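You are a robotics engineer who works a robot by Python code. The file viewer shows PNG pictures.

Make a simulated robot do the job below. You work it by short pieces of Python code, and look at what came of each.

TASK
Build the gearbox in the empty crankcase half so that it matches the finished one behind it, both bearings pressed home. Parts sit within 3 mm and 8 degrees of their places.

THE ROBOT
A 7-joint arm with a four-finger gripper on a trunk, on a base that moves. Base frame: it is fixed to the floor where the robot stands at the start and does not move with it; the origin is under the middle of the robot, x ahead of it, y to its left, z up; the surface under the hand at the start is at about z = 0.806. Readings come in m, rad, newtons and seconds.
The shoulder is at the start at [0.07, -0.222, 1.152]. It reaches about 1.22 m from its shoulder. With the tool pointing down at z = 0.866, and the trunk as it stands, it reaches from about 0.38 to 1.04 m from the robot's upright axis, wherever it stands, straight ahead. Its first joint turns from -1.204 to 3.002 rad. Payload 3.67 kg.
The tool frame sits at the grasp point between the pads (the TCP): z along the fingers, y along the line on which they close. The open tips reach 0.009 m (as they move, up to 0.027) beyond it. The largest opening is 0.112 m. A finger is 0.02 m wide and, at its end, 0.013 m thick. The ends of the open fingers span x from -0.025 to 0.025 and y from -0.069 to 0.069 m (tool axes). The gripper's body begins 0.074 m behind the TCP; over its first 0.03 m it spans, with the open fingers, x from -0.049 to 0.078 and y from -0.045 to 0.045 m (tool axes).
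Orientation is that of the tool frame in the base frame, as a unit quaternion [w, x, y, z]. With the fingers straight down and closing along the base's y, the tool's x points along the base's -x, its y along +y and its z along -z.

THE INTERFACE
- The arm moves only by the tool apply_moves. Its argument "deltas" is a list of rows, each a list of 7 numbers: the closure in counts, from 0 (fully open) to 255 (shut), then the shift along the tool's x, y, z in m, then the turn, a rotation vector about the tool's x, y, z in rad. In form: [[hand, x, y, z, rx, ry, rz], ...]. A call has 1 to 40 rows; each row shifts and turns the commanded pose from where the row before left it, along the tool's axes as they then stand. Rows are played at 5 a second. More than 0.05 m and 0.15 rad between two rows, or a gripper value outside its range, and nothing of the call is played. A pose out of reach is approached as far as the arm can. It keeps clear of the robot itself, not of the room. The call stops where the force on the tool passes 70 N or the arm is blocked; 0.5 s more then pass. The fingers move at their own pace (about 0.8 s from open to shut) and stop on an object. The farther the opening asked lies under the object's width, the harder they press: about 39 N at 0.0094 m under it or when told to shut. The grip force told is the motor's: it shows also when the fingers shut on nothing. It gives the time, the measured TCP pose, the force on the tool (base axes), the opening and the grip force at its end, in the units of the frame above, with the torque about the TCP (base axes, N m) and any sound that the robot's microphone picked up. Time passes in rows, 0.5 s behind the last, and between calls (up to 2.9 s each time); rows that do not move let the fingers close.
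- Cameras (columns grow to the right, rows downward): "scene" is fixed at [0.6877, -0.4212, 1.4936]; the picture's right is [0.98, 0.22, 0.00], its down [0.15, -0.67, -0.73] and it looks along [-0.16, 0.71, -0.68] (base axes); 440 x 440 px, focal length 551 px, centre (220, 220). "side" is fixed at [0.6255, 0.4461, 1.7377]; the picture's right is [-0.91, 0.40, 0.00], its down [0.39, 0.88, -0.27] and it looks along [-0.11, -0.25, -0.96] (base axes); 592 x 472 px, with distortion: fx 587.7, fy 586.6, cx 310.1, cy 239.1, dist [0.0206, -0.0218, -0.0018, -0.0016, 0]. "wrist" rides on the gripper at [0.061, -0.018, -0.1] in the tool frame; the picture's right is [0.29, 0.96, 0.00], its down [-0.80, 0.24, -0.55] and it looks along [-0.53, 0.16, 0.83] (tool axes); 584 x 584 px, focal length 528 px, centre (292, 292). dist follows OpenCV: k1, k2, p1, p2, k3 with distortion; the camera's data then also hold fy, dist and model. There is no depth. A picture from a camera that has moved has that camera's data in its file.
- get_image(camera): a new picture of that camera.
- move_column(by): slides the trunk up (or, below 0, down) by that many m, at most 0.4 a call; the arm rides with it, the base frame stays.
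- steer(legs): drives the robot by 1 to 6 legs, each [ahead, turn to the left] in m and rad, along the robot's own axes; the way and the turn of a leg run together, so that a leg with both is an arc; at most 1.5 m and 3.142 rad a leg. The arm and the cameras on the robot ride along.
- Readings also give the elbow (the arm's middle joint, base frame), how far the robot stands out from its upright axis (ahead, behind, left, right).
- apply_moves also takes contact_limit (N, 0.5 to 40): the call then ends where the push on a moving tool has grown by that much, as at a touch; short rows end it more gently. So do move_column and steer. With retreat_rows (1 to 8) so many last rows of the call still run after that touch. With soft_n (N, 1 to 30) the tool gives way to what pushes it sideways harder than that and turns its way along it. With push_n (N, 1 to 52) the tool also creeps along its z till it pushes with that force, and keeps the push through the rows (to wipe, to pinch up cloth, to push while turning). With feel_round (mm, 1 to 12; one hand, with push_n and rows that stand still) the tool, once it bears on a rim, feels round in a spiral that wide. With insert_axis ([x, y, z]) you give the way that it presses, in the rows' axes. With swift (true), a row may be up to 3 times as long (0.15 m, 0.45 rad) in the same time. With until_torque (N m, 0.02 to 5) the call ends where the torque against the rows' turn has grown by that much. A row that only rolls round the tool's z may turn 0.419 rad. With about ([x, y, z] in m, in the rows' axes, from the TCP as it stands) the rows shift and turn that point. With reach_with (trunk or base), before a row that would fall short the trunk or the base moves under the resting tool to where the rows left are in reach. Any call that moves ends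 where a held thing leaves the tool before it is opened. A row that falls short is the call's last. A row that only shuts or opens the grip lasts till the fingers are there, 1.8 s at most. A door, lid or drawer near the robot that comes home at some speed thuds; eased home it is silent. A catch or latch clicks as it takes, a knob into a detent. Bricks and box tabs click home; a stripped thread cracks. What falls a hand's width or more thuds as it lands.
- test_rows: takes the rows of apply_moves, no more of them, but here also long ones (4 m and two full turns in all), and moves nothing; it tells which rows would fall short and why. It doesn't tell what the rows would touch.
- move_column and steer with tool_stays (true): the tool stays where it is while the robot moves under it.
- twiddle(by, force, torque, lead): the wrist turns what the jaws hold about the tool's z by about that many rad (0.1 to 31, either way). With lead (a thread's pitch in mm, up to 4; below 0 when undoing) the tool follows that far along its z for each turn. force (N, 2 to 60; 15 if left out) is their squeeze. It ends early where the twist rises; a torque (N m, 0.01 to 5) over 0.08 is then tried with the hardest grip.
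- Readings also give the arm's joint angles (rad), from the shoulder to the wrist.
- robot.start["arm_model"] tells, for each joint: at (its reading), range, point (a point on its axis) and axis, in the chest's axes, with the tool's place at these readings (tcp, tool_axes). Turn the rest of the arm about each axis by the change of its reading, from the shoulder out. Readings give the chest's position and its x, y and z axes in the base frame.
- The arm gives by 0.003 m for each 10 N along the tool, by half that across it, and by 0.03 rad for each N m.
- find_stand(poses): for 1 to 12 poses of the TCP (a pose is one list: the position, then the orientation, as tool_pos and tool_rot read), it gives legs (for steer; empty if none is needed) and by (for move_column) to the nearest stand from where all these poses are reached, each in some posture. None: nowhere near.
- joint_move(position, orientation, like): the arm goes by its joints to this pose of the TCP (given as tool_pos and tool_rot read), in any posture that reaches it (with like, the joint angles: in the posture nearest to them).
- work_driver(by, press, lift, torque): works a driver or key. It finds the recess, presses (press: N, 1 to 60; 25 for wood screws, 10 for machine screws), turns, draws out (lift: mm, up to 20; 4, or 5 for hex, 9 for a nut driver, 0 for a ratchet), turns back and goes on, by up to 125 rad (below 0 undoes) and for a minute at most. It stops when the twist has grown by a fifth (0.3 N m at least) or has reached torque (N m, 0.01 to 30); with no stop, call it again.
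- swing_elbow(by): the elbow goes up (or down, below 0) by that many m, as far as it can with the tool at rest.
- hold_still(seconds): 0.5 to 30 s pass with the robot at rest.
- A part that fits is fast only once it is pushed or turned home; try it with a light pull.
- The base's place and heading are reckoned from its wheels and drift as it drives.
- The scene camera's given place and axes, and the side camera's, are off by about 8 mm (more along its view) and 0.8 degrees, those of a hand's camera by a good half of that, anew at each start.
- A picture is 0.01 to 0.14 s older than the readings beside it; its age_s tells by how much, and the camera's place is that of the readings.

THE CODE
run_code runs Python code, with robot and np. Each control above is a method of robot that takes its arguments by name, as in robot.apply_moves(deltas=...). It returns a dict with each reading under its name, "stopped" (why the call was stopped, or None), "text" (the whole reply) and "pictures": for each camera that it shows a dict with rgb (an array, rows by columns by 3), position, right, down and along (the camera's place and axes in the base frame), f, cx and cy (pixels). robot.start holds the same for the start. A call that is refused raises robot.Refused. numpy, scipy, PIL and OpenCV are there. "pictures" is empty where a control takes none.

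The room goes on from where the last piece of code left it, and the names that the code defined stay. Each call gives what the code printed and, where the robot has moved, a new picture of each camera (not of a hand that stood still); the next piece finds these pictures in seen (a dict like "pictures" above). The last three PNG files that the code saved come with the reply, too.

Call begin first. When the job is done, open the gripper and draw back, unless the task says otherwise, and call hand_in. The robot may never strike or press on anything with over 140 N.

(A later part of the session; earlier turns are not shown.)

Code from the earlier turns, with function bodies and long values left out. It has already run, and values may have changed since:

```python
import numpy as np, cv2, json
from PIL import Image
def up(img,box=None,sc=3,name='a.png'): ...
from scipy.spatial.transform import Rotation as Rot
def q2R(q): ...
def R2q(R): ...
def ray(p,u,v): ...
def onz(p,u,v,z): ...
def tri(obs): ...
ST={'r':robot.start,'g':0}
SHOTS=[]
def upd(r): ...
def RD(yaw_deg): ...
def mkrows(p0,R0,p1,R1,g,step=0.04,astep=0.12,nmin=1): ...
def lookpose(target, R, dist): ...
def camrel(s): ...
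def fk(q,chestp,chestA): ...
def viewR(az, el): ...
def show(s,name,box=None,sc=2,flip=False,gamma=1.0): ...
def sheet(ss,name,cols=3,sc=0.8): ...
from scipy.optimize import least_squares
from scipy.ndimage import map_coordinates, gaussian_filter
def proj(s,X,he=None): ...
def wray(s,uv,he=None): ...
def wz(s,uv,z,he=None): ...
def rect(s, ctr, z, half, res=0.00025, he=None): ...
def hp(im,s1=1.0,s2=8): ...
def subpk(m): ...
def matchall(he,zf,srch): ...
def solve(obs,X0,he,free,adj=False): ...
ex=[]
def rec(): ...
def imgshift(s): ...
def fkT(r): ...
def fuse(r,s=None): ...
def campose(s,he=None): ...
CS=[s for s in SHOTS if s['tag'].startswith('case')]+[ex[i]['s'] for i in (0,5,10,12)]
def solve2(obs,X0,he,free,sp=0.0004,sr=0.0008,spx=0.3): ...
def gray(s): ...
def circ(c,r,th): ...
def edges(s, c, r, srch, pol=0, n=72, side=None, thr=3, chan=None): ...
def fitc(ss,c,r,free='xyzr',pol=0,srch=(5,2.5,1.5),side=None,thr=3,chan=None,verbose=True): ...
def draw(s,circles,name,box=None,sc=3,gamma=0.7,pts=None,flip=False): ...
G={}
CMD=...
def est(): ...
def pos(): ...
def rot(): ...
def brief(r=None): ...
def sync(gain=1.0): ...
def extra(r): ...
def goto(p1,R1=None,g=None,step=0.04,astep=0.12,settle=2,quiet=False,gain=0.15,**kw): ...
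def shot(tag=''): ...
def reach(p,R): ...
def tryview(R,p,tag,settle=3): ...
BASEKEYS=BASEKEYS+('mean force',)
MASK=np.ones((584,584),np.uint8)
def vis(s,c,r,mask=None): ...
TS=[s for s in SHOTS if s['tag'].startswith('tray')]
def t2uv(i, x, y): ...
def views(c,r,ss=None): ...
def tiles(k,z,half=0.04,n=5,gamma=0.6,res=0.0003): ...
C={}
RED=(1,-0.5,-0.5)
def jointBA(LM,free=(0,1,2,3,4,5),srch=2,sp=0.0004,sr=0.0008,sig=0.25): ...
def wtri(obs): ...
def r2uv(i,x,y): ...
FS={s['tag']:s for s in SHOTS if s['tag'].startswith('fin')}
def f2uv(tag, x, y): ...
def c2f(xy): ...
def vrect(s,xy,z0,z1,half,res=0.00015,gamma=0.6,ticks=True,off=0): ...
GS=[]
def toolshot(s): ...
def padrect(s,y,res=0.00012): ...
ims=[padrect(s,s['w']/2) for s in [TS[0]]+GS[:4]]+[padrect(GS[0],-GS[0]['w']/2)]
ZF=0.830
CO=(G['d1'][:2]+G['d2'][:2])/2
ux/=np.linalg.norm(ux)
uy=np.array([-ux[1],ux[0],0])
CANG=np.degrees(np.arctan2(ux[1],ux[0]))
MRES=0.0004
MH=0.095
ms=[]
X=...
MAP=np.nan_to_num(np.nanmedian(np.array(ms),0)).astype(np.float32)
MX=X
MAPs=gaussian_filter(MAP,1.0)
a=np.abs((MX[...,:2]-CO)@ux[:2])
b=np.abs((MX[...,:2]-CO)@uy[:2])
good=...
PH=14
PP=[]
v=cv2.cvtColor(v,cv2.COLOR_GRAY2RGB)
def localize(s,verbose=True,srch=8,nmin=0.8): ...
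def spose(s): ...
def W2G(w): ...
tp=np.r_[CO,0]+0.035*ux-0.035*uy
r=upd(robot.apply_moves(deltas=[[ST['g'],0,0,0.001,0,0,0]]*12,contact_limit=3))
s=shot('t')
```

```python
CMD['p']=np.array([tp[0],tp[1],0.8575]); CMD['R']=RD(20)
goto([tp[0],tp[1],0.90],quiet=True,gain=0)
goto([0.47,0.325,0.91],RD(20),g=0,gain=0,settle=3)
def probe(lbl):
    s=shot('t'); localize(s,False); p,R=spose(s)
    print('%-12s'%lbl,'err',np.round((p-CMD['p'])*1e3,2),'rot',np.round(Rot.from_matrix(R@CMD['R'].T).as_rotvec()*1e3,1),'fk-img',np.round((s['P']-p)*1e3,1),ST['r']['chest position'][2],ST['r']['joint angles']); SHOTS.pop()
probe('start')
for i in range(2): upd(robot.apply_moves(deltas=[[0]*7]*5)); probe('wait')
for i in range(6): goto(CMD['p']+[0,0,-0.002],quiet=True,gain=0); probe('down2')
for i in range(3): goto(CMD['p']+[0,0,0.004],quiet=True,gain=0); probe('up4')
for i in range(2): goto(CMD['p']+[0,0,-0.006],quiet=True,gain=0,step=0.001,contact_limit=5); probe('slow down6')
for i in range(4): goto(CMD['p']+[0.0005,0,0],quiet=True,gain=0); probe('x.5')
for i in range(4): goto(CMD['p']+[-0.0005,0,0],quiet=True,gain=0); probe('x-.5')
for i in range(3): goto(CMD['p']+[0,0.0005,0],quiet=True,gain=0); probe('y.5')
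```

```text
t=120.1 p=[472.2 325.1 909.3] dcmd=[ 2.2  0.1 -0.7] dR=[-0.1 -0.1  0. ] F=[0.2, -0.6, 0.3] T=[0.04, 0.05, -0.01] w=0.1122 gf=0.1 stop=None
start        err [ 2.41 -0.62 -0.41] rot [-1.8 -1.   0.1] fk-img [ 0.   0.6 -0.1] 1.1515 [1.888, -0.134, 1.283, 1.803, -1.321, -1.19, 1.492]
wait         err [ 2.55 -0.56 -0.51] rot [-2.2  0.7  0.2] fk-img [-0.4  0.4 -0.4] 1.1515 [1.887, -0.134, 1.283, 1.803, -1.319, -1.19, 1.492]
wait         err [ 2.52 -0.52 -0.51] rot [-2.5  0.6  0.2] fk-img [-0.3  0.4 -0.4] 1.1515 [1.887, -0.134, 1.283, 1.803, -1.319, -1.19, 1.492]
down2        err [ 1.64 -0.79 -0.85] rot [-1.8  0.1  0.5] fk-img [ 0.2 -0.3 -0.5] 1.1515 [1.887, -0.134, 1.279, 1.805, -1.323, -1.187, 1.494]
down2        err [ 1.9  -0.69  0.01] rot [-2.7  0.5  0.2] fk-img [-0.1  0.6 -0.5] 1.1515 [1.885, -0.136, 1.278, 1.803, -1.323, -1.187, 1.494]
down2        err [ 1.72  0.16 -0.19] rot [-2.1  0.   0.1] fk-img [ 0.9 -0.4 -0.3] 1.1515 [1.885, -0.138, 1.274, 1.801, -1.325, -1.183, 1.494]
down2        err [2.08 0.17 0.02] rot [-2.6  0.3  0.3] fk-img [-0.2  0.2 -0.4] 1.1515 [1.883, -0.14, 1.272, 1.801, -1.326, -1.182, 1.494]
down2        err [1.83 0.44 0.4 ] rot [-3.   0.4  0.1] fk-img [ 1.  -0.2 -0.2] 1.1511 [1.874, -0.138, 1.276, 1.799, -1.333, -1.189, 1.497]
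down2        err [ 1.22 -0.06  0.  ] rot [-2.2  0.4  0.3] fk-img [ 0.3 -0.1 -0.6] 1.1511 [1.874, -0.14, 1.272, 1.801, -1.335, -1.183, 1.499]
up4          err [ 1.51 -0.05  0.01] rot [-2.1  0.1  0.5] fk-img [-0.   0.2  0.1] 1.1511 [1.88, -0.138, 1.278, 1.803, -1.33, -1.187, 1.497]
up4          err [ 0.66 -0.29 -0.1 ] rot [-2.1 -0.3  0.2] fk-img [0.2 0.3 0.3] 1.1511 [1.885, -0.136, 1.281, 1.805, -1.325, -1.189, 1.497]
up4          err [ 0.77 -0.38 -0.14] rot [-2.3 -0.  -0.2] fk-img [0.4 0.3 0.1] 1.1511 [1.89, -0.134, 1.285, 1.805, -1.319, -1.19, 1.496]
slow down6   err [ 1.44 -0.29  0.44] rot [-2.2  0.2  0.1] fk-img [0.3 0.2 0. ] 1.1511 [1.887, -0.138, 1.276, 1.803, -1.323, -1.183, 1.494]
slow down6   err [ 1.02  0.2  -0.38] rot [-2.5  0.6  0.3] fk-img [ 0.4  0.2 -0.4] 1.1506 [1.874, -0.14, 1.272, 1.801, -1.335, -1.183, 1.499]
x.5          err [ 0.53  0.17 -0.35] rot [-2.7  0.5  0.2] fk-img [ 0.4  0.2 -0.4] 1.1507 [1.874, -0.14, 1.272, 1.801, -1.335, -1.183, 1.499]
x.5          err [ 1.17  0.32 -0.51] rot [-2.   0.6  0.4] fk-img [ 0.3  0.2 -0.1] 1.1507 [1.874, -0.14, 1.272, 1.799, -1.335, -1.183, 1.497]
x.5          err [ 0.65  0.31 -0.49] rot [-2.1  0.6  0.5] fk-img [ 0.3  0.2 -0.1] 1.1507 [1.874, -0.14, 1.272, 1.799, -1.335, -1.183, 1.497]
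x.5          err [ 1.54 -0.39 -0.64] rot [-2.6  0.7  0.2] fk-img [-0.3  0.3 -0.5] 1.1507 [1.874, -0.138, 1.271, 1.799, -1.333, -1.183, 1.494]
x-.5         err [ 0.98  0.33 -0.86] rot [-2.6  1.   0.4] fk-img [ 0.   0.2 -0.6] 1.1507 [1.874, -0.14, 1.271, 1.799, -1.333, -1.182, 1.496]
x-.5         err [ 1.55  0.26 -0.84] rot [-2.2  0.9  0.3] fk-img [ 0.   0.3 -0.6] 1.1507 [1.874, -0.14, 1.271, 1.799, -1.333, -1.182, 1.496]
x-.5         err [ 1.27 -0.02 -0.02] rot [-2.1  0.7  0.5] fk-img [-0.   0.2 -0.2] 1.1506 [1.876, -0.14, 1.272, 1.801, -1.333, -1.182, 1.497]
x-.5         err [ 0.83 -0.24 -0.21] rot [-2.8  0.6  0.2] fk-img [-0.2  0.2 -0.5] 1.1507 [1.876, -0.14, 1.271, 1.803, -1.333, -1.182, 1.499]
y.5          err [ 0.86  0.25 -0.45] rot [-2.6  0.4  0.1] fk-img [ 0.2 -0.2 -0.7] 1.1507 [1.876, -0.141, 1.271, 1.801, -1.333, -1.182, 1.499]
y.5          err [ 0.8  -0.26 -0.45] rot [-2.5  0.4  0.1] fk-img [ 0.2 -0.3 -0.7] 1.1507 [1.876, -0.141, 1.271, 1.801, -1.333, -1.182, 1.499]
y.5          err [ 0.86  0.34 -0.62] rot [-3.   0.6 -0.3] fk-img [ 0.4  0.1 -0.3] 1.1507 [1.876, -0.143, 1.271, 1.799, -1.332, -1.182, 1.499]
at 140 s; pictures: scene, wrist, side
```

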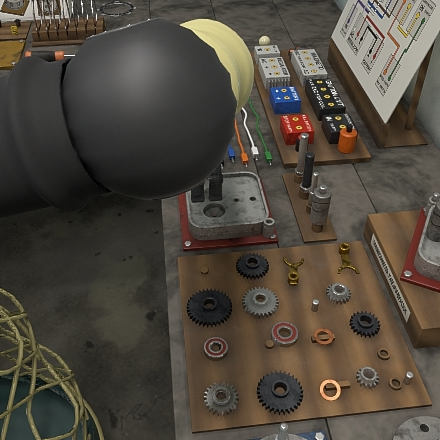

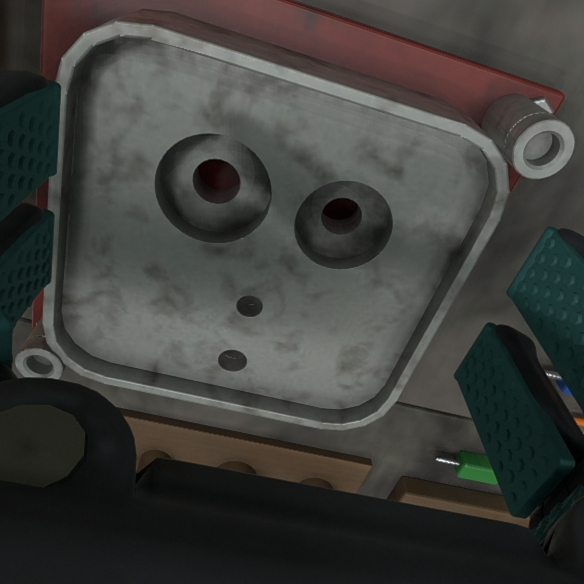

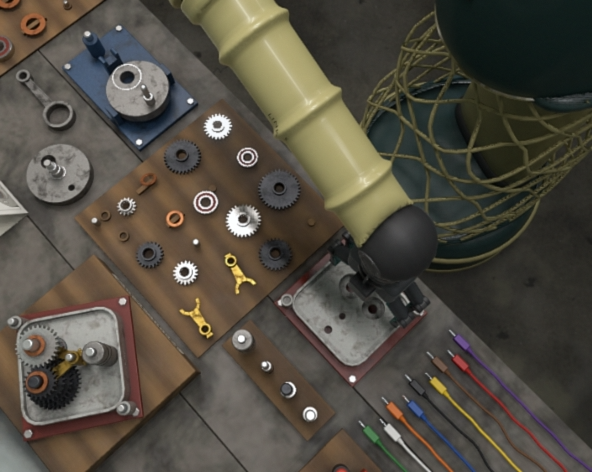

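```python
def tipz(w): return float(np.interp(w,[0,0.011,0.025,0.042,0.068,0.112],[0.0268,0.027,0.0272,0.0264,0.0235,0.009]))
def grip(w,n=3):
    g=W2G(w); ST['g']=g; r=upd(robot.apply_moves(deltas=[[g,0,0,0,0,0,0]]*n)); brief(r); extra(r); return r
def hover(xy,z,yaw,w,zsafe=None):
    if zsafe is not None:
        if CMD['p'][2]<zsafe: goto([*CMD['p'][:2],zsafe],quiet=True,settle=0,gain=0)
        goto([xy[0],xy[1],zsafe],RD(yaw),g=None if w is None else W2G(w),quiet=True,settle=0,gain=0)
    return goto([xy[0],xy[1],z],RD(yaw),g=None if w is None else W2G(w),settle=3,step=0.03)
hover(C['Bb'],0.853,30,0.050,zsafe=0.93)
s=shot('Bb'); x=fitc([s],C['Bb'][:3],C['Bb'][3],'xy',pol=-1,chan=RED); print((x-C['Bb'])*1e3)
draw(s,[x],'a.png',sc=2)
```

```text
t=144.4 p=[657.9  82.9 851. ] dcmd=[ 2.2 -1.8 -2. ] dR=[-0.1 -0.  -0.3] F=[0.1, -0.2, -0.4] T=[-0.03, 0.02, 0.0] w=0.0499 gf=0.1 stop=None
circle [655.71  84.3  816.43  16.65] n 72 med 0.061
[-0.0351 -0.3467  0.      0.    ]
at 144 s; pictures: scene, wrist, side, a.png
```

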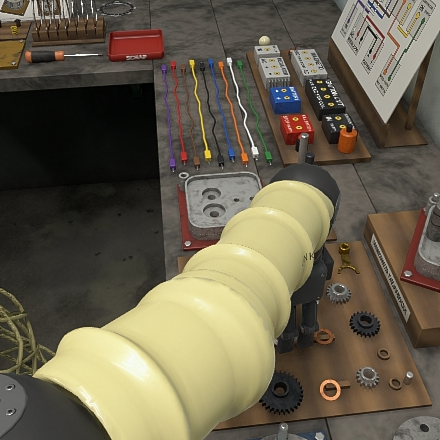

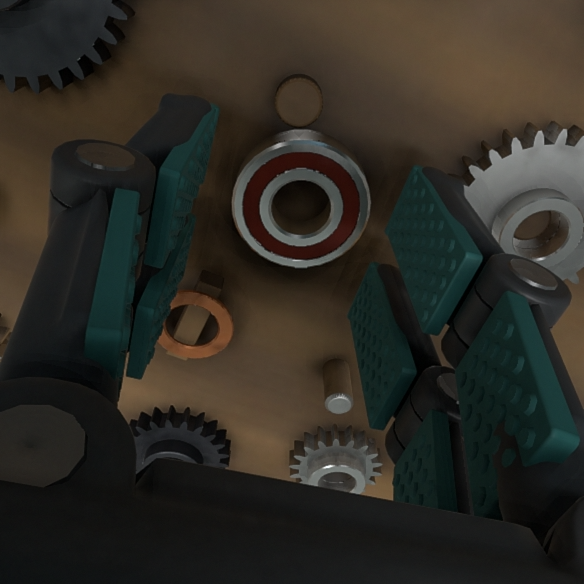

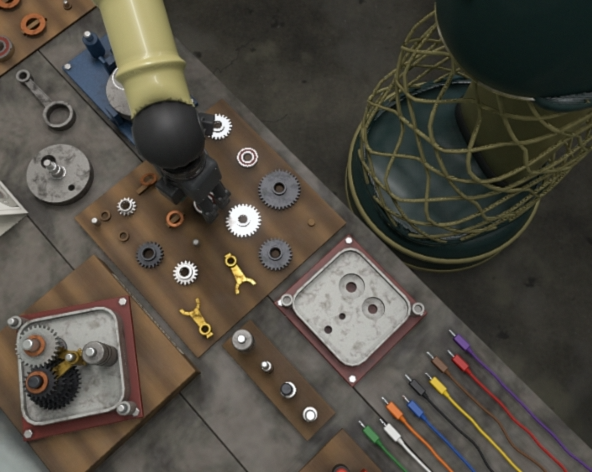

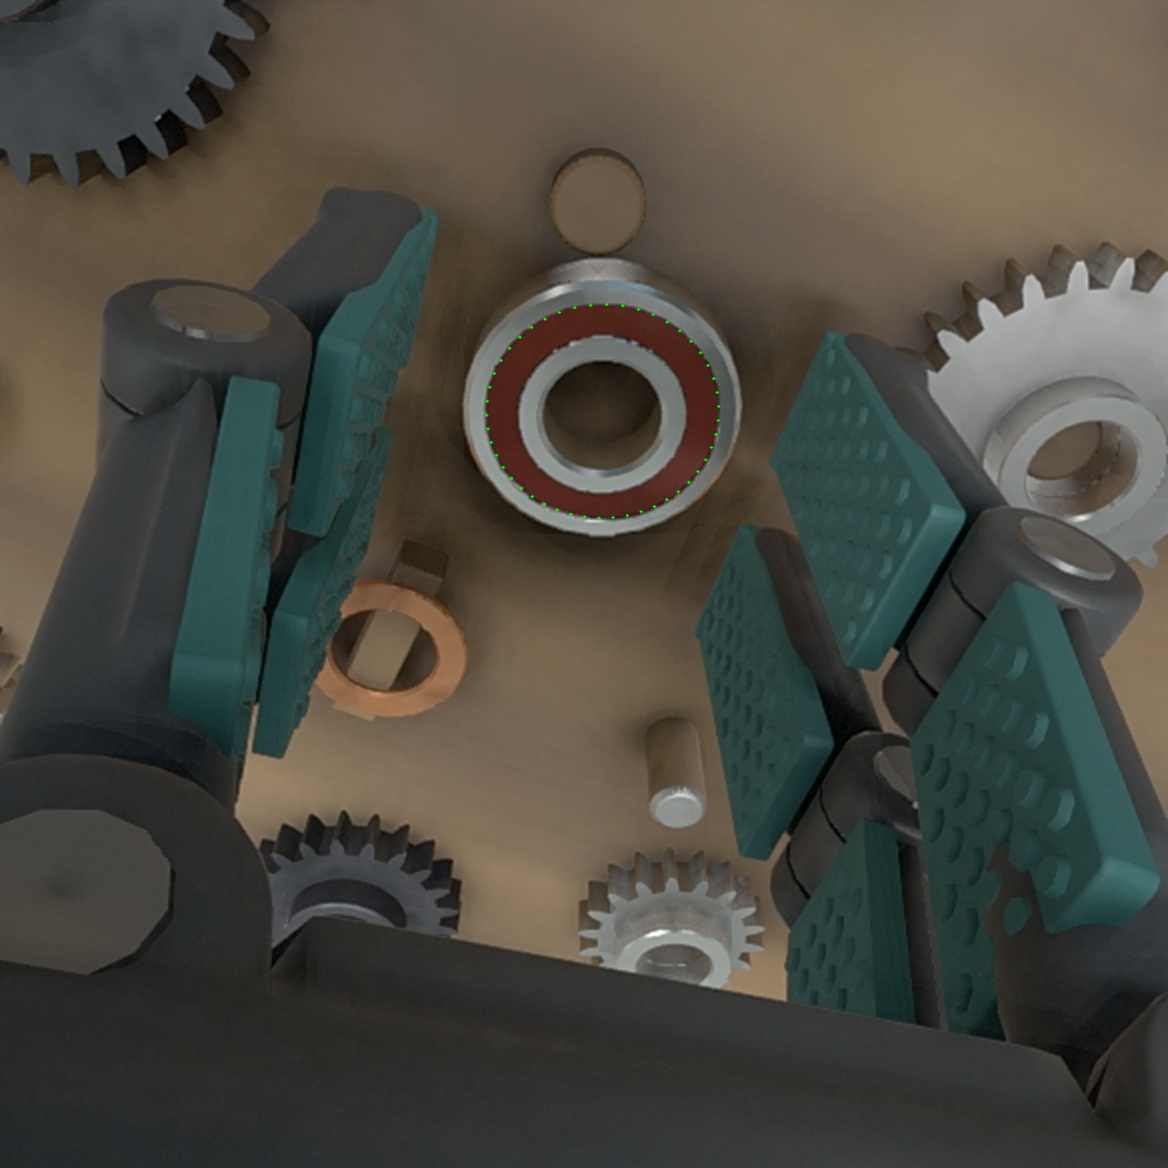

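```python
def fine(p,R=None,n=3,tol=0.0007,loc=False,quiet=False):
    p=np.array(p,float); R=CMD['R'] if R is None else R
    for i in range(n+1):
        s=shot('fine'); SHOTS.pop()
        if loc: localize(s,False)
        pm,Rm=spose(s); e=pm-p; er=Rot.from_matrix(Rm@R.T).as_rotvec()
        if (np.linalg.norm(e[:2])<tol and abs(e[2])<1.3*tol and np.linalg.norm(er)<0.004) or i==n: break
        k=1.0 if i==0 else 0.7
        CMD['p']=CMD['p']+k*(pm-CMD['p']); CMD['R']=Rot.from_rotvec(0.8*Rot.from_matrix(Rm@CMD['R'].T).as_rotvec()).as_matrix()@CMD['R']
        r=goto(p,R,quiet=True,gain=0,settle=2)
        if r['stopped']: break
    if not quiet: print('fine it',i,'err',np.round(e*1e3,2),'rot',np.round(er*1e3,1),'loc' if 'adj' in s else '')
    return s
def tfit(s,z,r,pol,chan=None,c0=(0,0),free='xy',srch=(8,4,2,1.5),side=None):
    t=toolshot(s); return fitc([t],[c0[0],c0[1],z],r,free,pol=pol,chan=chan,srch=srch,side=side)
c=C['Bb']
fine([c[0],c[1],0.848],RD(30))
r=goto([c[0],c[1],0.8105+tipz(0.039)],step=0.003,contact_limit=4,gain=0)
s=fine([c[0],c[1],0.8105+tipz(0.039)],n=1)
r=grip(0.028,4)
s=shot('Bb_g'); print(s['P']); zt=s['P'][2]-c[2]
tfit(s,zt,c[3],-1,RED)
r=goto(CMD['p']+[0,0,0.03],step=0.01,gain=0)
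s=shot('Bb_h'); H=tfit(s,zt,c[3],-1,RED); tfit(s,zt,c[3],-1,RED,free='xyz')
draw(toolshot(s),[H],'a.png',(142,100,442,400),4)
```

```text
fine it 3 err [-0.89  0.32  0.89] rot [-0.3  0.2 -5.1] 
t=147.9 p=[654.6  85.7 838.1] dcmd=[-1.1  1.   1.1] dR=[-0.1  0.1 -0.3] F=[0.9, 0.2, -0.3] T=[0.0, 0.0, 0.01] w=0.0499 gf=0.0 stop=None
fine it 1 err [-0.56  0.88 -0.68] rot [0.2 1.3 2.6] 
t=149.8 p=[655.2  85.6 836.5] dcmd=[-0.5  1.  -0.6] dR=[0.  0.1 0.1] F=[0.1, 0.8, 0.8] T=[-0.02, -0.01, 0.04] w=0.0386 gf=37.2 stop=None
[0.6554 0.0854 0.8364]
circle [-0.37 -0.19 19.94 16.65] n 64 med 0.106
t=151.1 p=[655.6  83.6 866.7] dcmd=[-0.1 -1.  -0.4] dR=[-0.   0.1  0.1] F=[0.9, 0.0, 0.1] T=[0.01, 0.0, -0.05] w=0.0386 gf=37.0 stop=None
circle [-0.4  -0.17 19.94 16.65] n 70 med 0.126
circle [ 0.04 -0.28 18.94 16.65] n 71 med 0.04
at 151 s; pictures: scene, wrist, side, a.png
```

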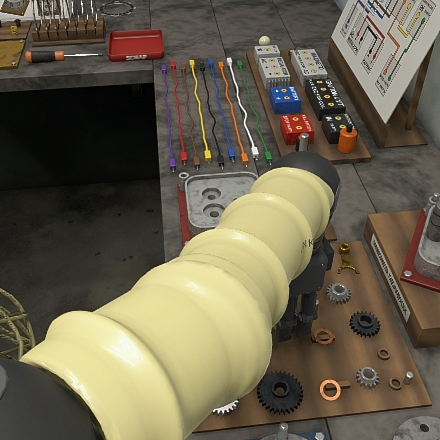

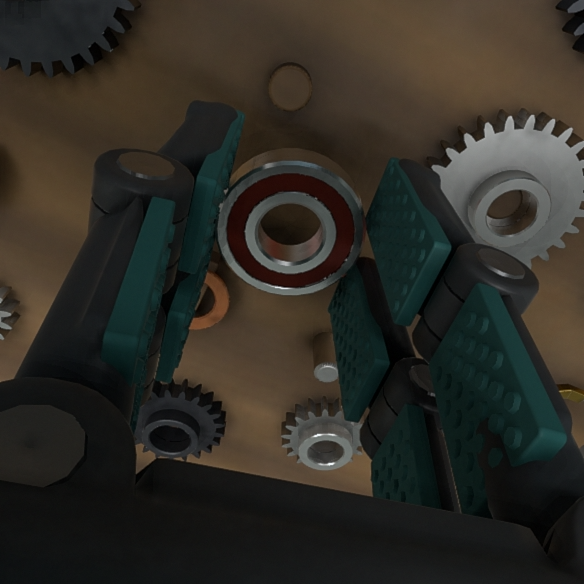

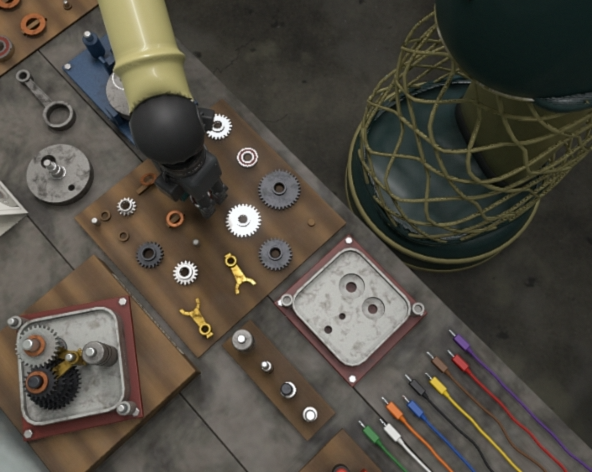

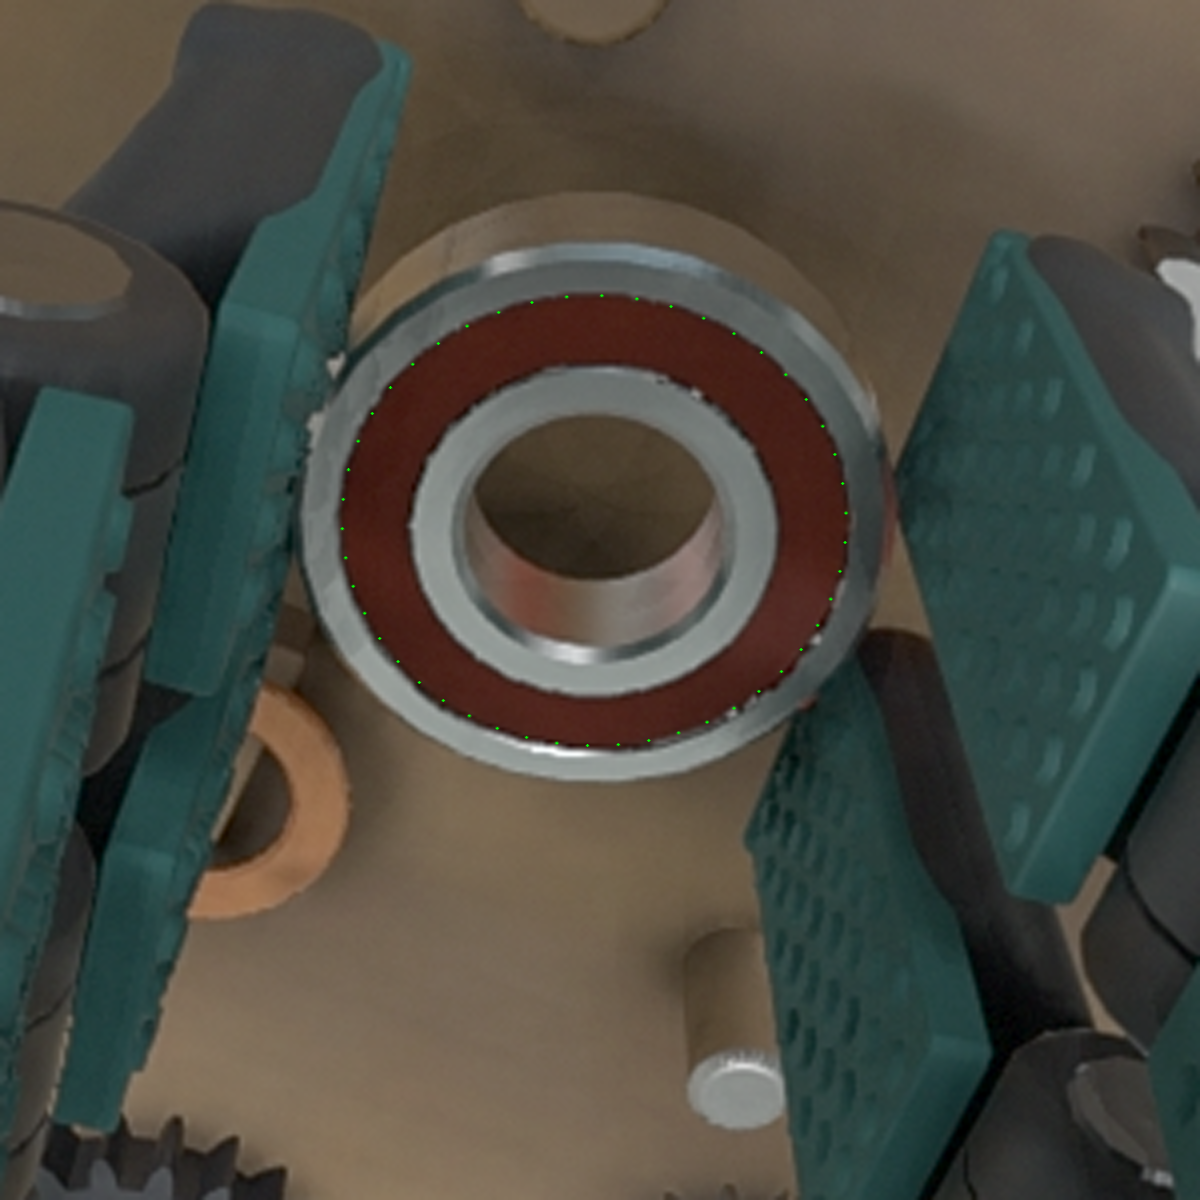

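```python
HB=0.0304; off=np.array([-0.0001,-0.0002,0])
R=RD(30); tg=np.r_[G['pb'][:2],0]-R@off
hover(tg,0.870,30,None,zsafe=0.90)
s=fine([tg[0],tg[1],ZF+0.003+HB],R,loc=True,tol=0.0004,n=4); localize(s)
draw(s,[G['pb'],G['ps'],G['rod']],'a.png',sc=2)
```

```text
t=155.2 p=[493.6 309.2 872.2] dcmd=[-0.5 -0.9  2.2] dR=[0.2 0.1 0.2] F=[-0.4, 0.4, -0.6] T=[-0.02, 0.02, -0.01] w=0.0386 gf=36.9 stop=None
fine it 4 err [-0.28 -0.09 -0.28] rot [-1.1 -3.4 -4.7] loc
loc n=27 adj=[-0.84 -0.4  -0.16  0.    0.12 -0.04] med=0.44px
at 158 s; pictures: scene, wrist, side, a.png
```

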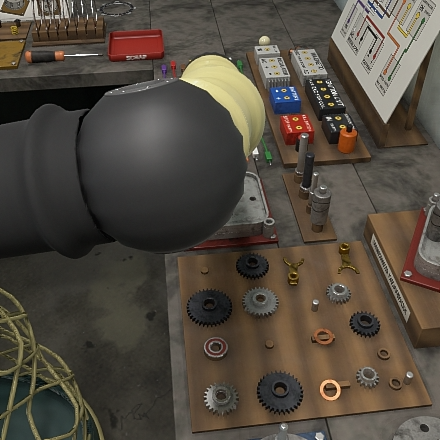

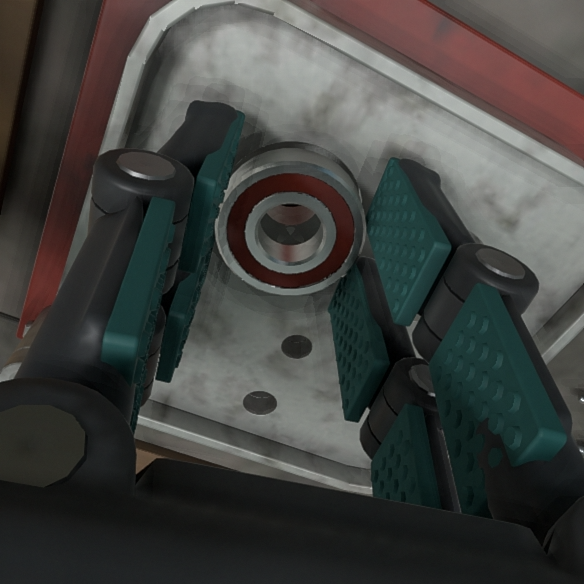

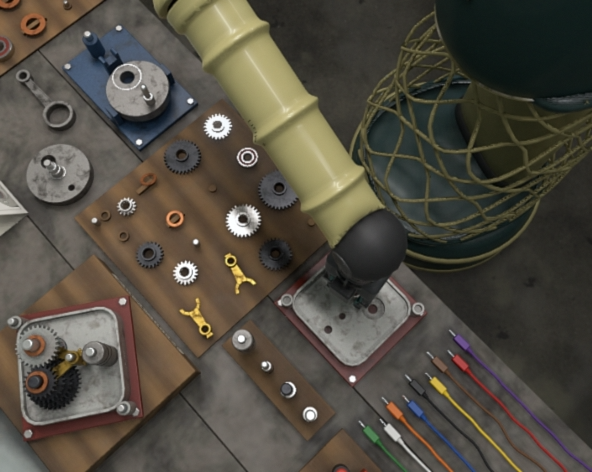

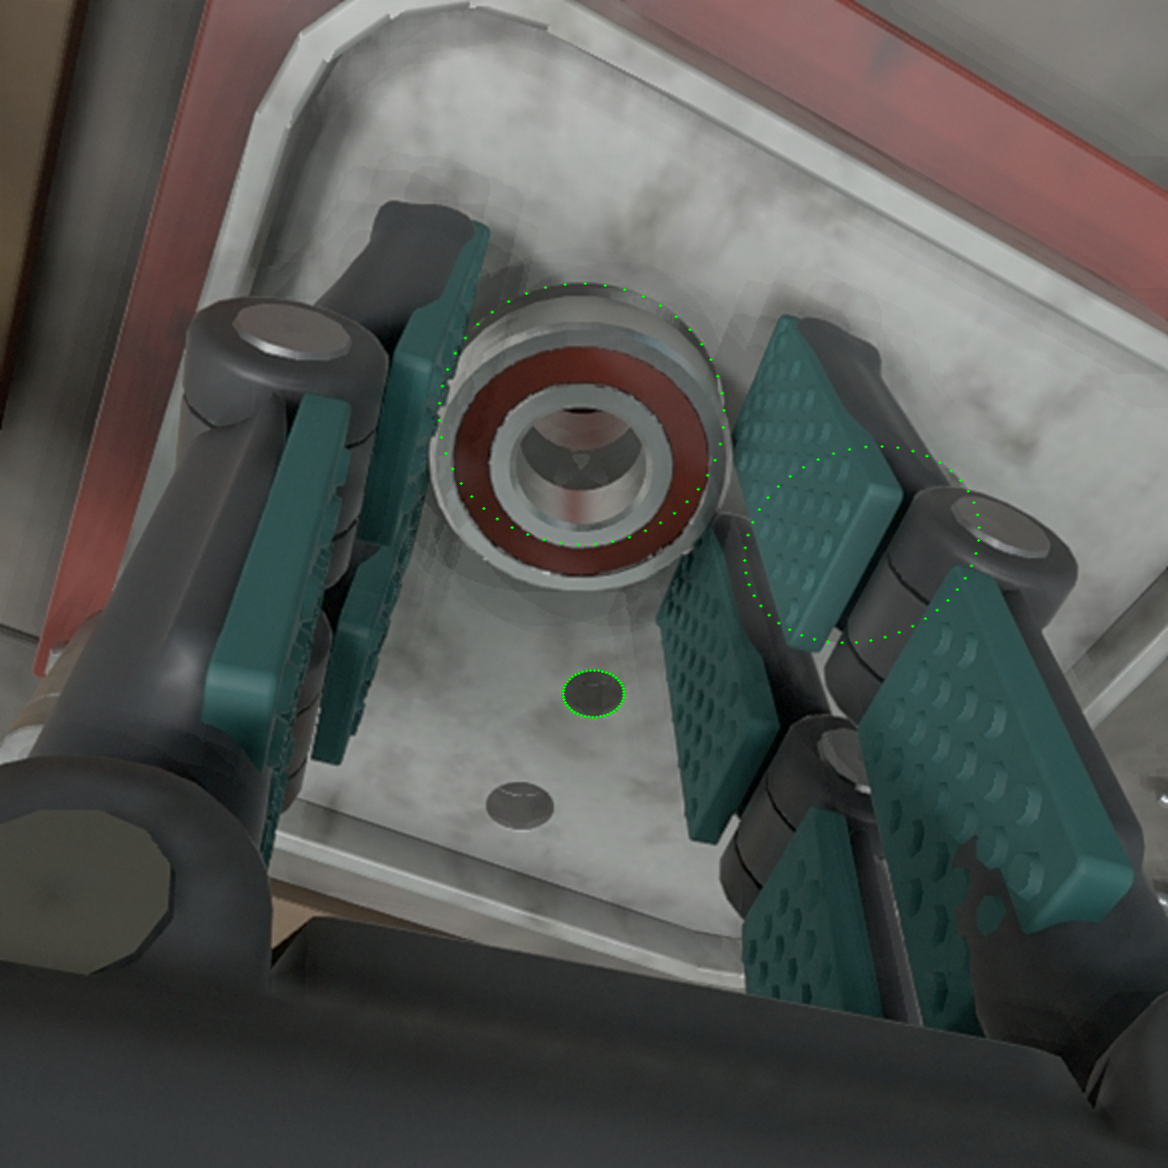

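```python
def down(z,lim=8,step=0.001,**kw):
    p0=CMD['p'].copy(); p1=p0.copy(); p1[2]=z; g=ST['g']
    rows=mkrows(p0,CMD['R'],p1,CMD['R'],g,step)+[[g,0,0,0,0,0,0]]*2
    while rows:
        r=upd(robot.apply_moves(deltas=rows[:40],contact_limit=lim,**kw)); rows=rows[40:]
        if r['stopped']: break
    CMD['p']=p1
    if r['stopped']: CMD['p'][2]=pos()[2]-max(0,r['ft_force'][2])*0.0003
    brief(r); extra(r) if not r['stopped'] else None
    return r
r=down(ZF-0.003+HB,10,0.0007)
s=shot('in'); localize(s); print(spose(s)[0]*1e3-[*tg[:2]*1e3,0]); tfit(s,zt,c[3],-1,RED,free='xyz')
show(s,'a.png',(142,80,442,380),4,False,0.7)
```

```text
t=160.8 p=[494.2 309.9 857.2] dcmd=[ 0.1 -0.2 -0.2] dR=[-0.  -0.2 -0.3] F=[-0.4, 0.9, 0.9] T=[0.08, 0.02, -0.01] w=0.0386 gf=37.3 stop=None
loc n=33 adj=[-0.42 -0.14  0.11  0.02  0.04 -0.58] med=0.41px
[ -0.3387  -0.4129 857.4233]
circle [ 0.07 -0.28 18.9  16.65] n 72 med 0.044
at 161 s; pictures: scene, wrist, side, a.png
```

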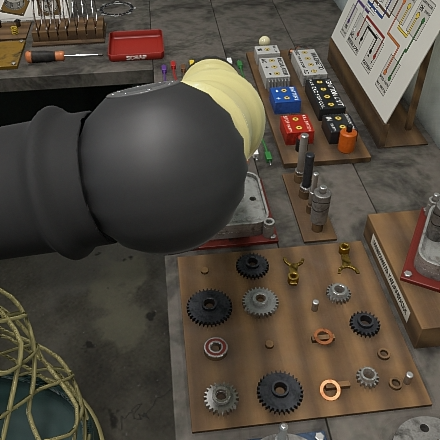

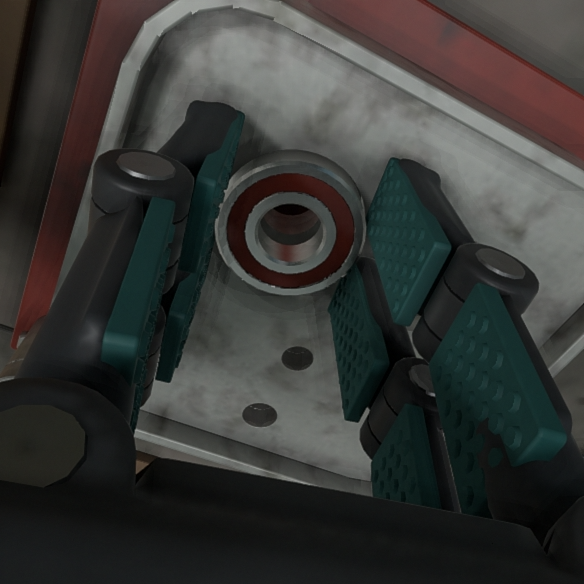

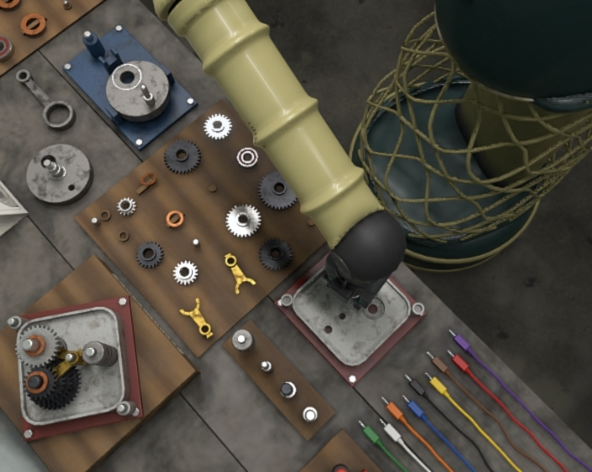

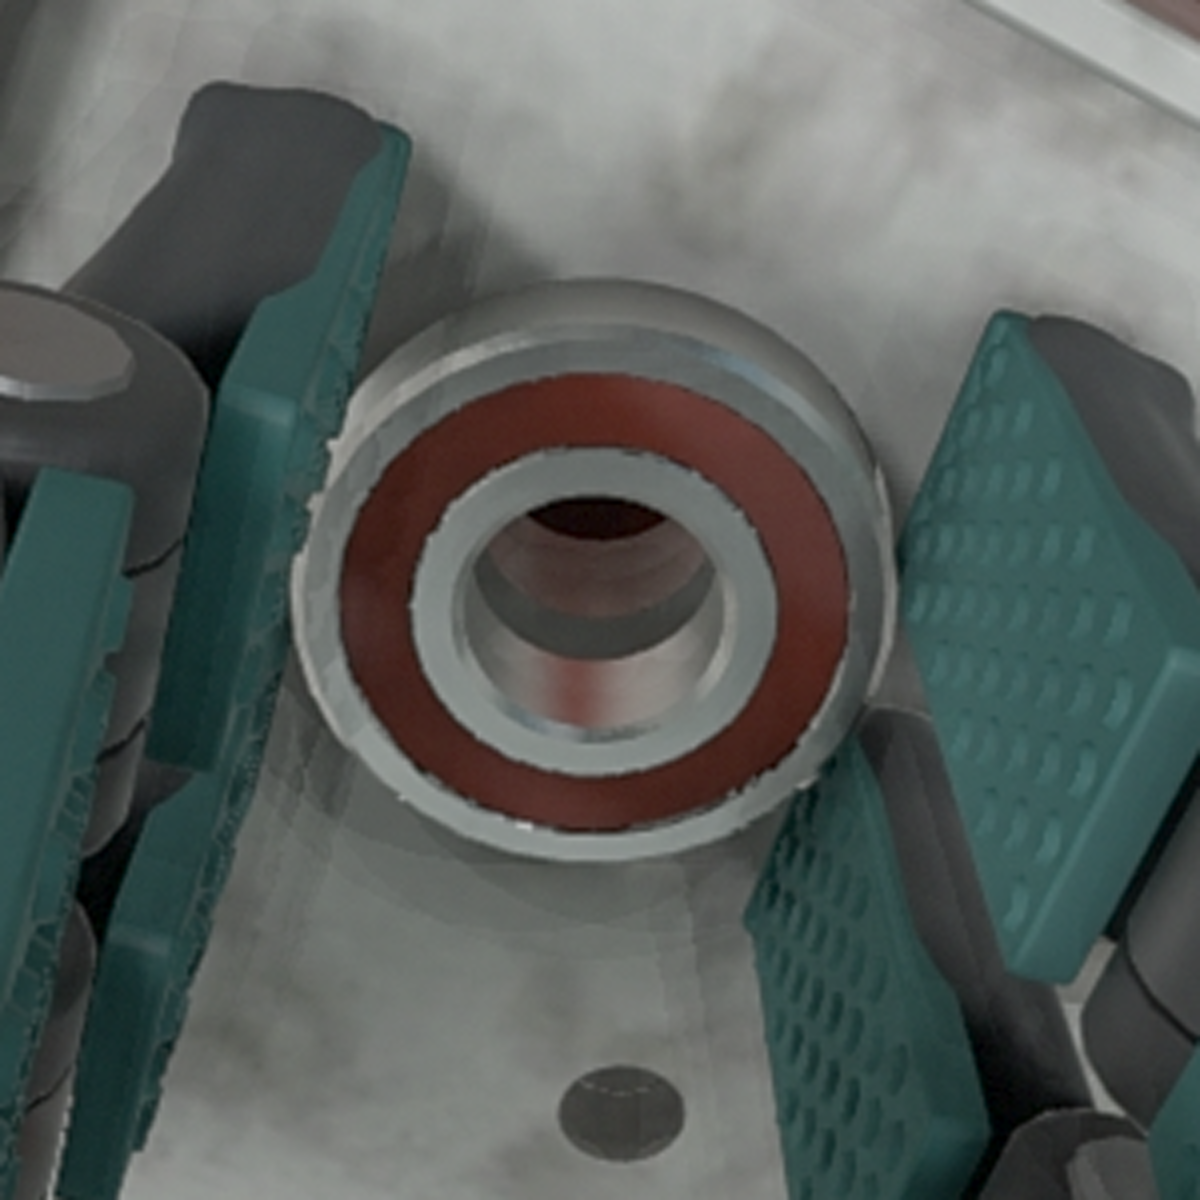

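```python
grip(0.048,3)
goto(CMD['p']+[0,0,0.02],step=0.01,quiet=True)
def look(target,az,el,d,tag='look',loc=True):
    R=viewR(az,el); p=lookpose(target,R,d); r=goto(p,R,settle=3,quiet=True)
    s=shot(tag)
    if loc: localize(s)
    return s
grip(0.112,1)
s1=look(np.r_[G['pb'][:2],0.835],47,50,0.19)
b=fitc([s1],[*G['pb'][:2],0.835],C['Bb'][3],'z',pol=-1,chan=RED,srch=(12,6,3,1.5))
b=fitc([s1],b[:3],C['Bb'][3],'xyz',pol=-1,chan=RED,srch=(3,1.5))
draw(s1,[b],'a.png',(142,142,442,442),4)
```

```text
t=161.8 p=[494.1 310.  856.4] dcmd=[ 0.  -0.1 -1. ] dR=[ 0.  -0.   0.2] F=[-0.3, 0.1, -0.2] T=[-0.02, 0.03, -0.03] w=0.0477 gf=0.2 stop=None
t=163.9 p=[494.1 308.6 876.9] dcmd=[ 0.2 -1.3 -0.5] dR=[-0.  -0.2  0.1] F=[-1.4, 0.2, 0.1] T=[0.02, 0.0, 0.01] w=0.1120 gf=0.1 stop=None
loc n=176 adj=[ 0.65 -0.7   0.49 -0.48  0.09 -0.15] med=0.06px
circle [494.25 309.96 831.59  16.65] n 72 med 0.135
circle [494.33 309.79 831.63  16.65] n 72 med 0.07
at 165 s; pictures: scene, wrist, side, a.png
```

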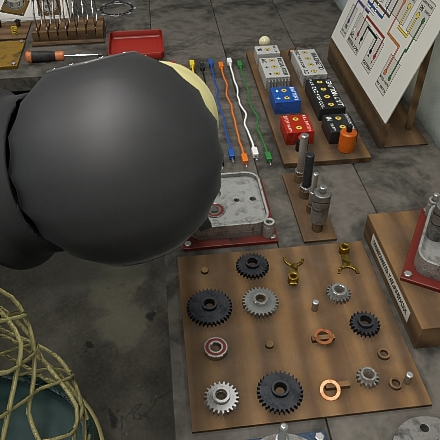

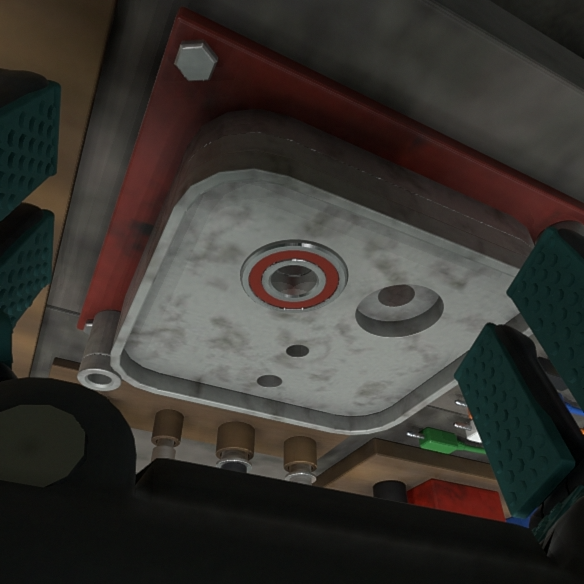

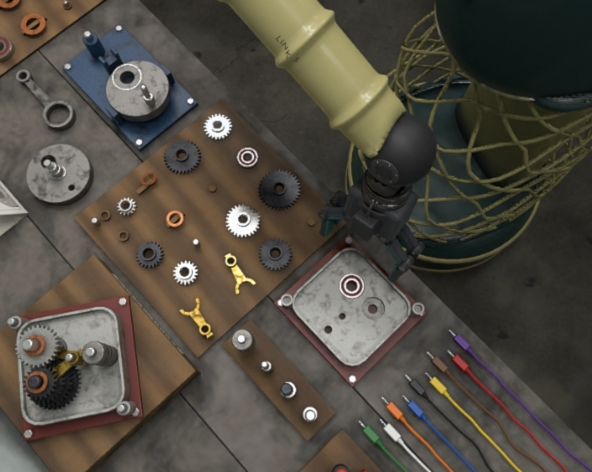

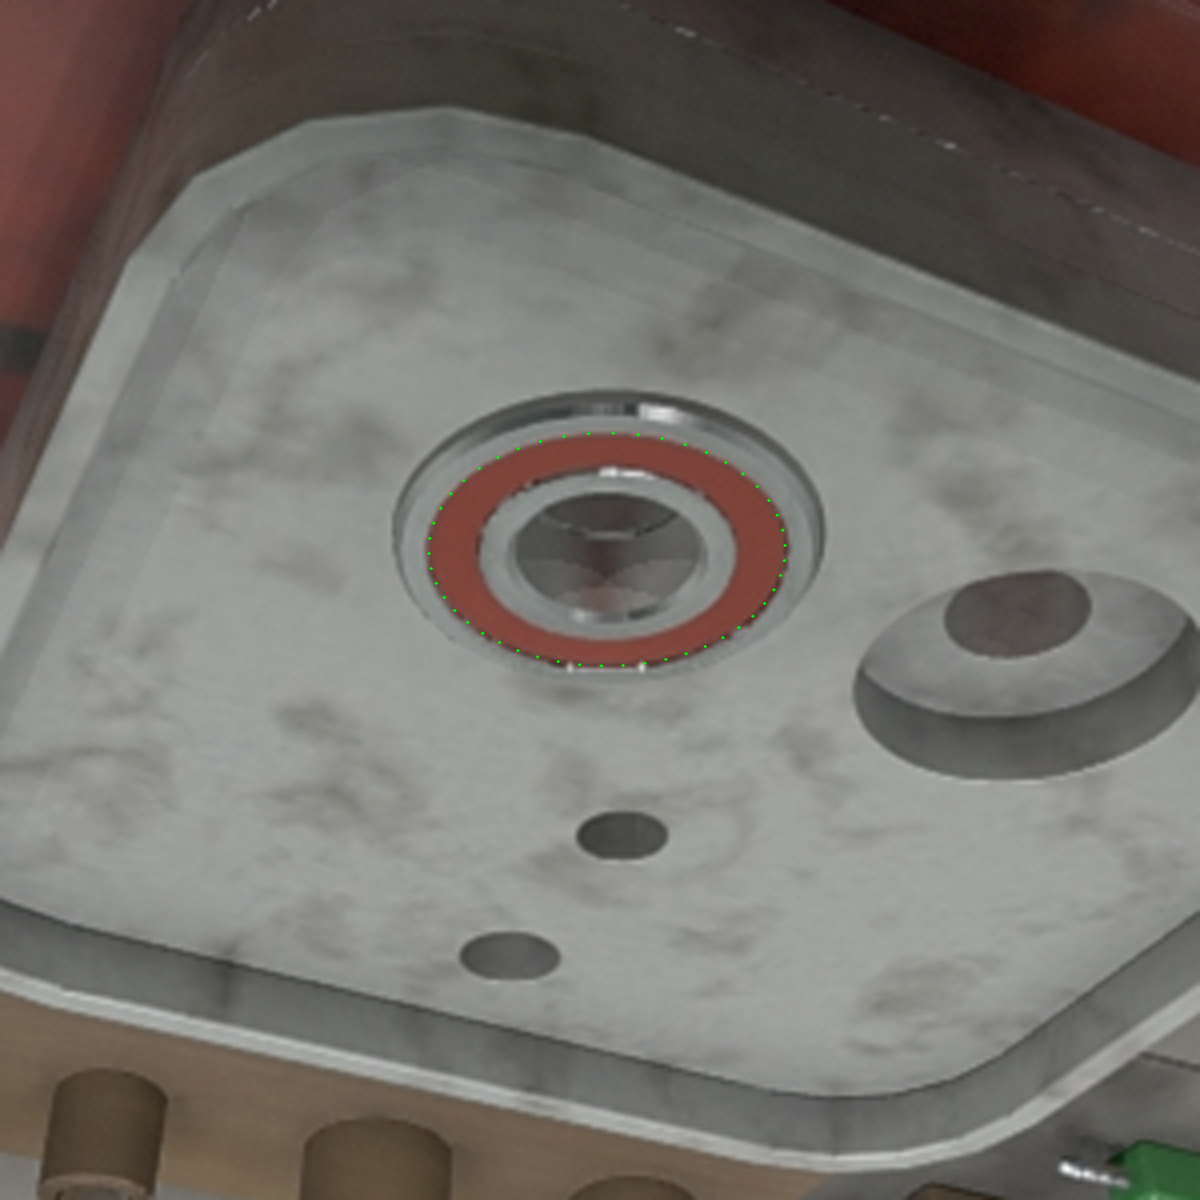

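```python
def push(F,n=8,**kw):
    g=ST['g']; r=upd(robot.apply_moves(deltas=[[g,0,0,0,0,0,0]]*n,push_n=F,**kw))
    p=pos(); brief(r); print('   >>',' | '.join(l for l in r['text'].split('\n') if not l.startswith(BASEKEYS[:-1])))
    CMD['p'][2]=p[2]-max(0,r['ft_force'][2])*0.0003
    return r
def rel(d,**kw):
    return goto(CMD['p']+np.array(d,float),gain=0,**kw)
goto([*G['pb'][:2],0.885],RD(20),quiet=True); grip(0.0,3)
goto([*G['pb'][:2],0.866],step=0.01,quiet=True); fine([*G['pb'][:2],0.863],RD(20),loc=True,n=2)
r=down(0.855,4)
r=push(25,6); r=push(48,10)
s=shot('press'); localize(s); print(spose(s)[0]*1e3)
```

```text
t=168.3 p=[494.3 308.5 885.5] dcmd=[ 0.  -1.2  0.5] dR=[-0.  -0.1 -0.2] F=[0.0, 0.4, 0.4] T=[0.0, 0.05, -0.01] w=0.0000 gf=30.2 stop=None
fine it 2 err [ 0.3   0.79 -0.04] rot [-2.2 -0.2 -4. ] loc
t=172.8 p=[496.  309.5 857. ] dcmd=[ 1.7 -0.5  0.3] dR=[-0.1 -0.  -0.3] F=[0.6, 0.5, 1.0] T=[0.02, 0.01, 0.02] w=0.0000 gf=30.4 stop=stopped in row 8: the force on the tool changed by as much as was asked; the commanded pose now lies on the row's line, as far along as the tool got
t=174.1 p=[494.1 311.1 857.1] dcmd=[-0.2  1.2  0.4] dR=[ 0.1  0.  -0.2] F=[-0.5, -1.7, 25.2] T=[-0.06, 0.07, -0.04] w=0.0000 gf=31.7 stop=None
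   >> mean force: [-0.31, -0.67, 20.98]
t=176.3 p=[495.4 309.6 856.3] dcmd=[ 1.1 -0.3  6.8] dR=[ 0.  -0.2 -0.2] F=[-0.4, -2.1, 49.2] T=[-0.15, 0.15, 0.02] w=0.0000 gf=31.7 stop=None
   >> mean force: [-0.28, -1.85, 45.04]
loc n=29 adj=[-0.36  0.82  1.06 -0.06  0.1  -0.25] med=0.29px
[495.0731 310.7644 857.4376]
at 176 s; pictures: scene, wrist, side
```

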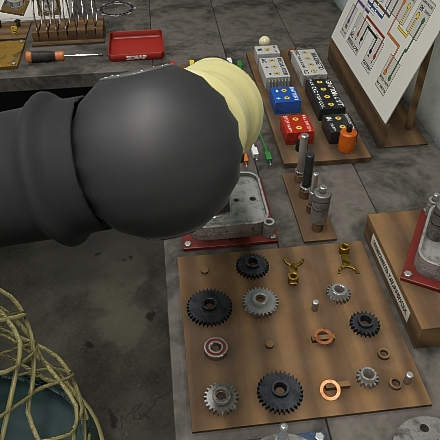

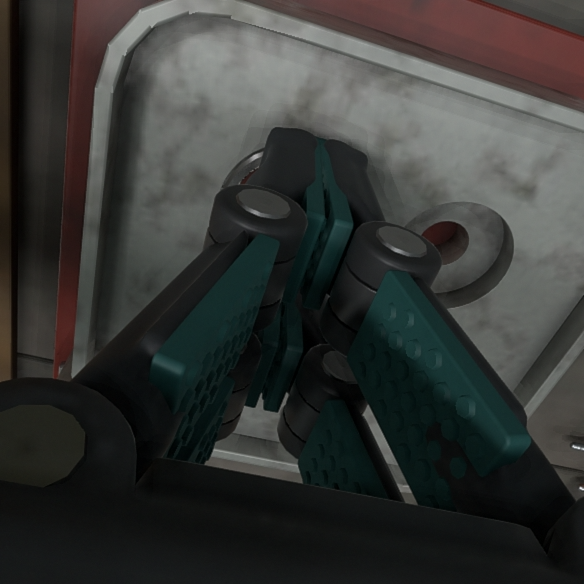

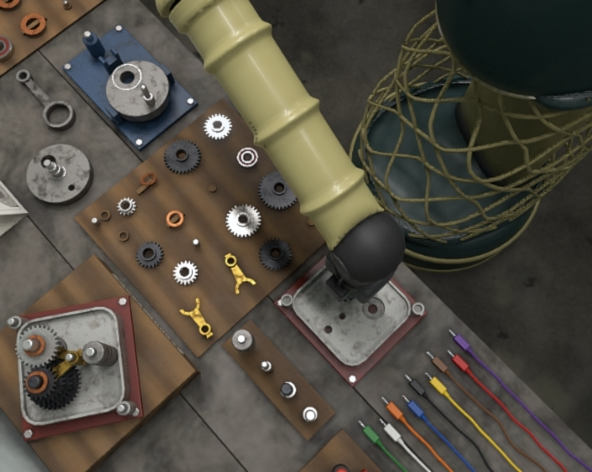

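```python
r=rel([0,0,0.04],step=0.008,settle=3); sync()
grip(0.112,1)
s1=look(np.r_[G['pb'][:2],0.835],47,50,0.19)
b=fitc([s1],[*G['pb'][:2],0.8316],C['Bb'][3],'xyz',pol=-1,chan=RED,srch=(3,1.5))
b=fitc([s1],[*G['pb'][:2],0.8316],C['Bb'][3],'z',pol=-1,chan=RED,srch=(3,1.5))
fv=[FS[k] for k in FS if k in('fin0','fin_17_68','fin_55_68','fin_90_68','fin_55_60','fin_17_55')]
bf=fitc(fv,[*c2f(G['ps']),0.8816],0.01455,'z',pol=-1,chan=RED,side='near',srch=(3,2,1.5))
Image.fromarray(np.vstack([np.hstack([vrect(FS['fin_55_60'],c2f(G['ps']),0.862,0.90,0.025,0.00008),vrect(FS['fin_90_68'],c2f(G['ps']),0.862,0.90,0.025,0.00008)]),np.hstack([vrect(s1,G['pb'],0.812,0.85,0.025,0.00008)]*2)])).save('a.png')
```

```text
t=178.2 p=[495.5 309.  879.5] dcmd=[ 1.2 -1.  -2. ] dR=[-0.1 -0.  -0.2] F=[0.4, 0.3, 0.4] T=[0.04, 0.01, 0.01] w=0.0000 gf=30.3 stop=None
t=179.4 p=[496.2 309.5 878.9] dcmd=[ 0.7  0.5 -0.6] dR=[ 0.1  0.  -0. ] F=[-0.4, 0.5, 0.2] T=[0.03, 0.0, -0.01] w=0.1123 gf=0.0 stop=None
loc n=175 adj=[-0.67 -0.17  0.61 -0.11  0.75  0.33] med=0.07px
circle [494.05 309.83 831.8   16.65] n 72 med 0.068
circle [494.25 309.96 831.61  16.65] n 72 med 0.083
circle [930.29 234.88 881.14  14.55] n 169 med 0.32
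at 181 s; pictures: scene, wrist, side, a.png
```

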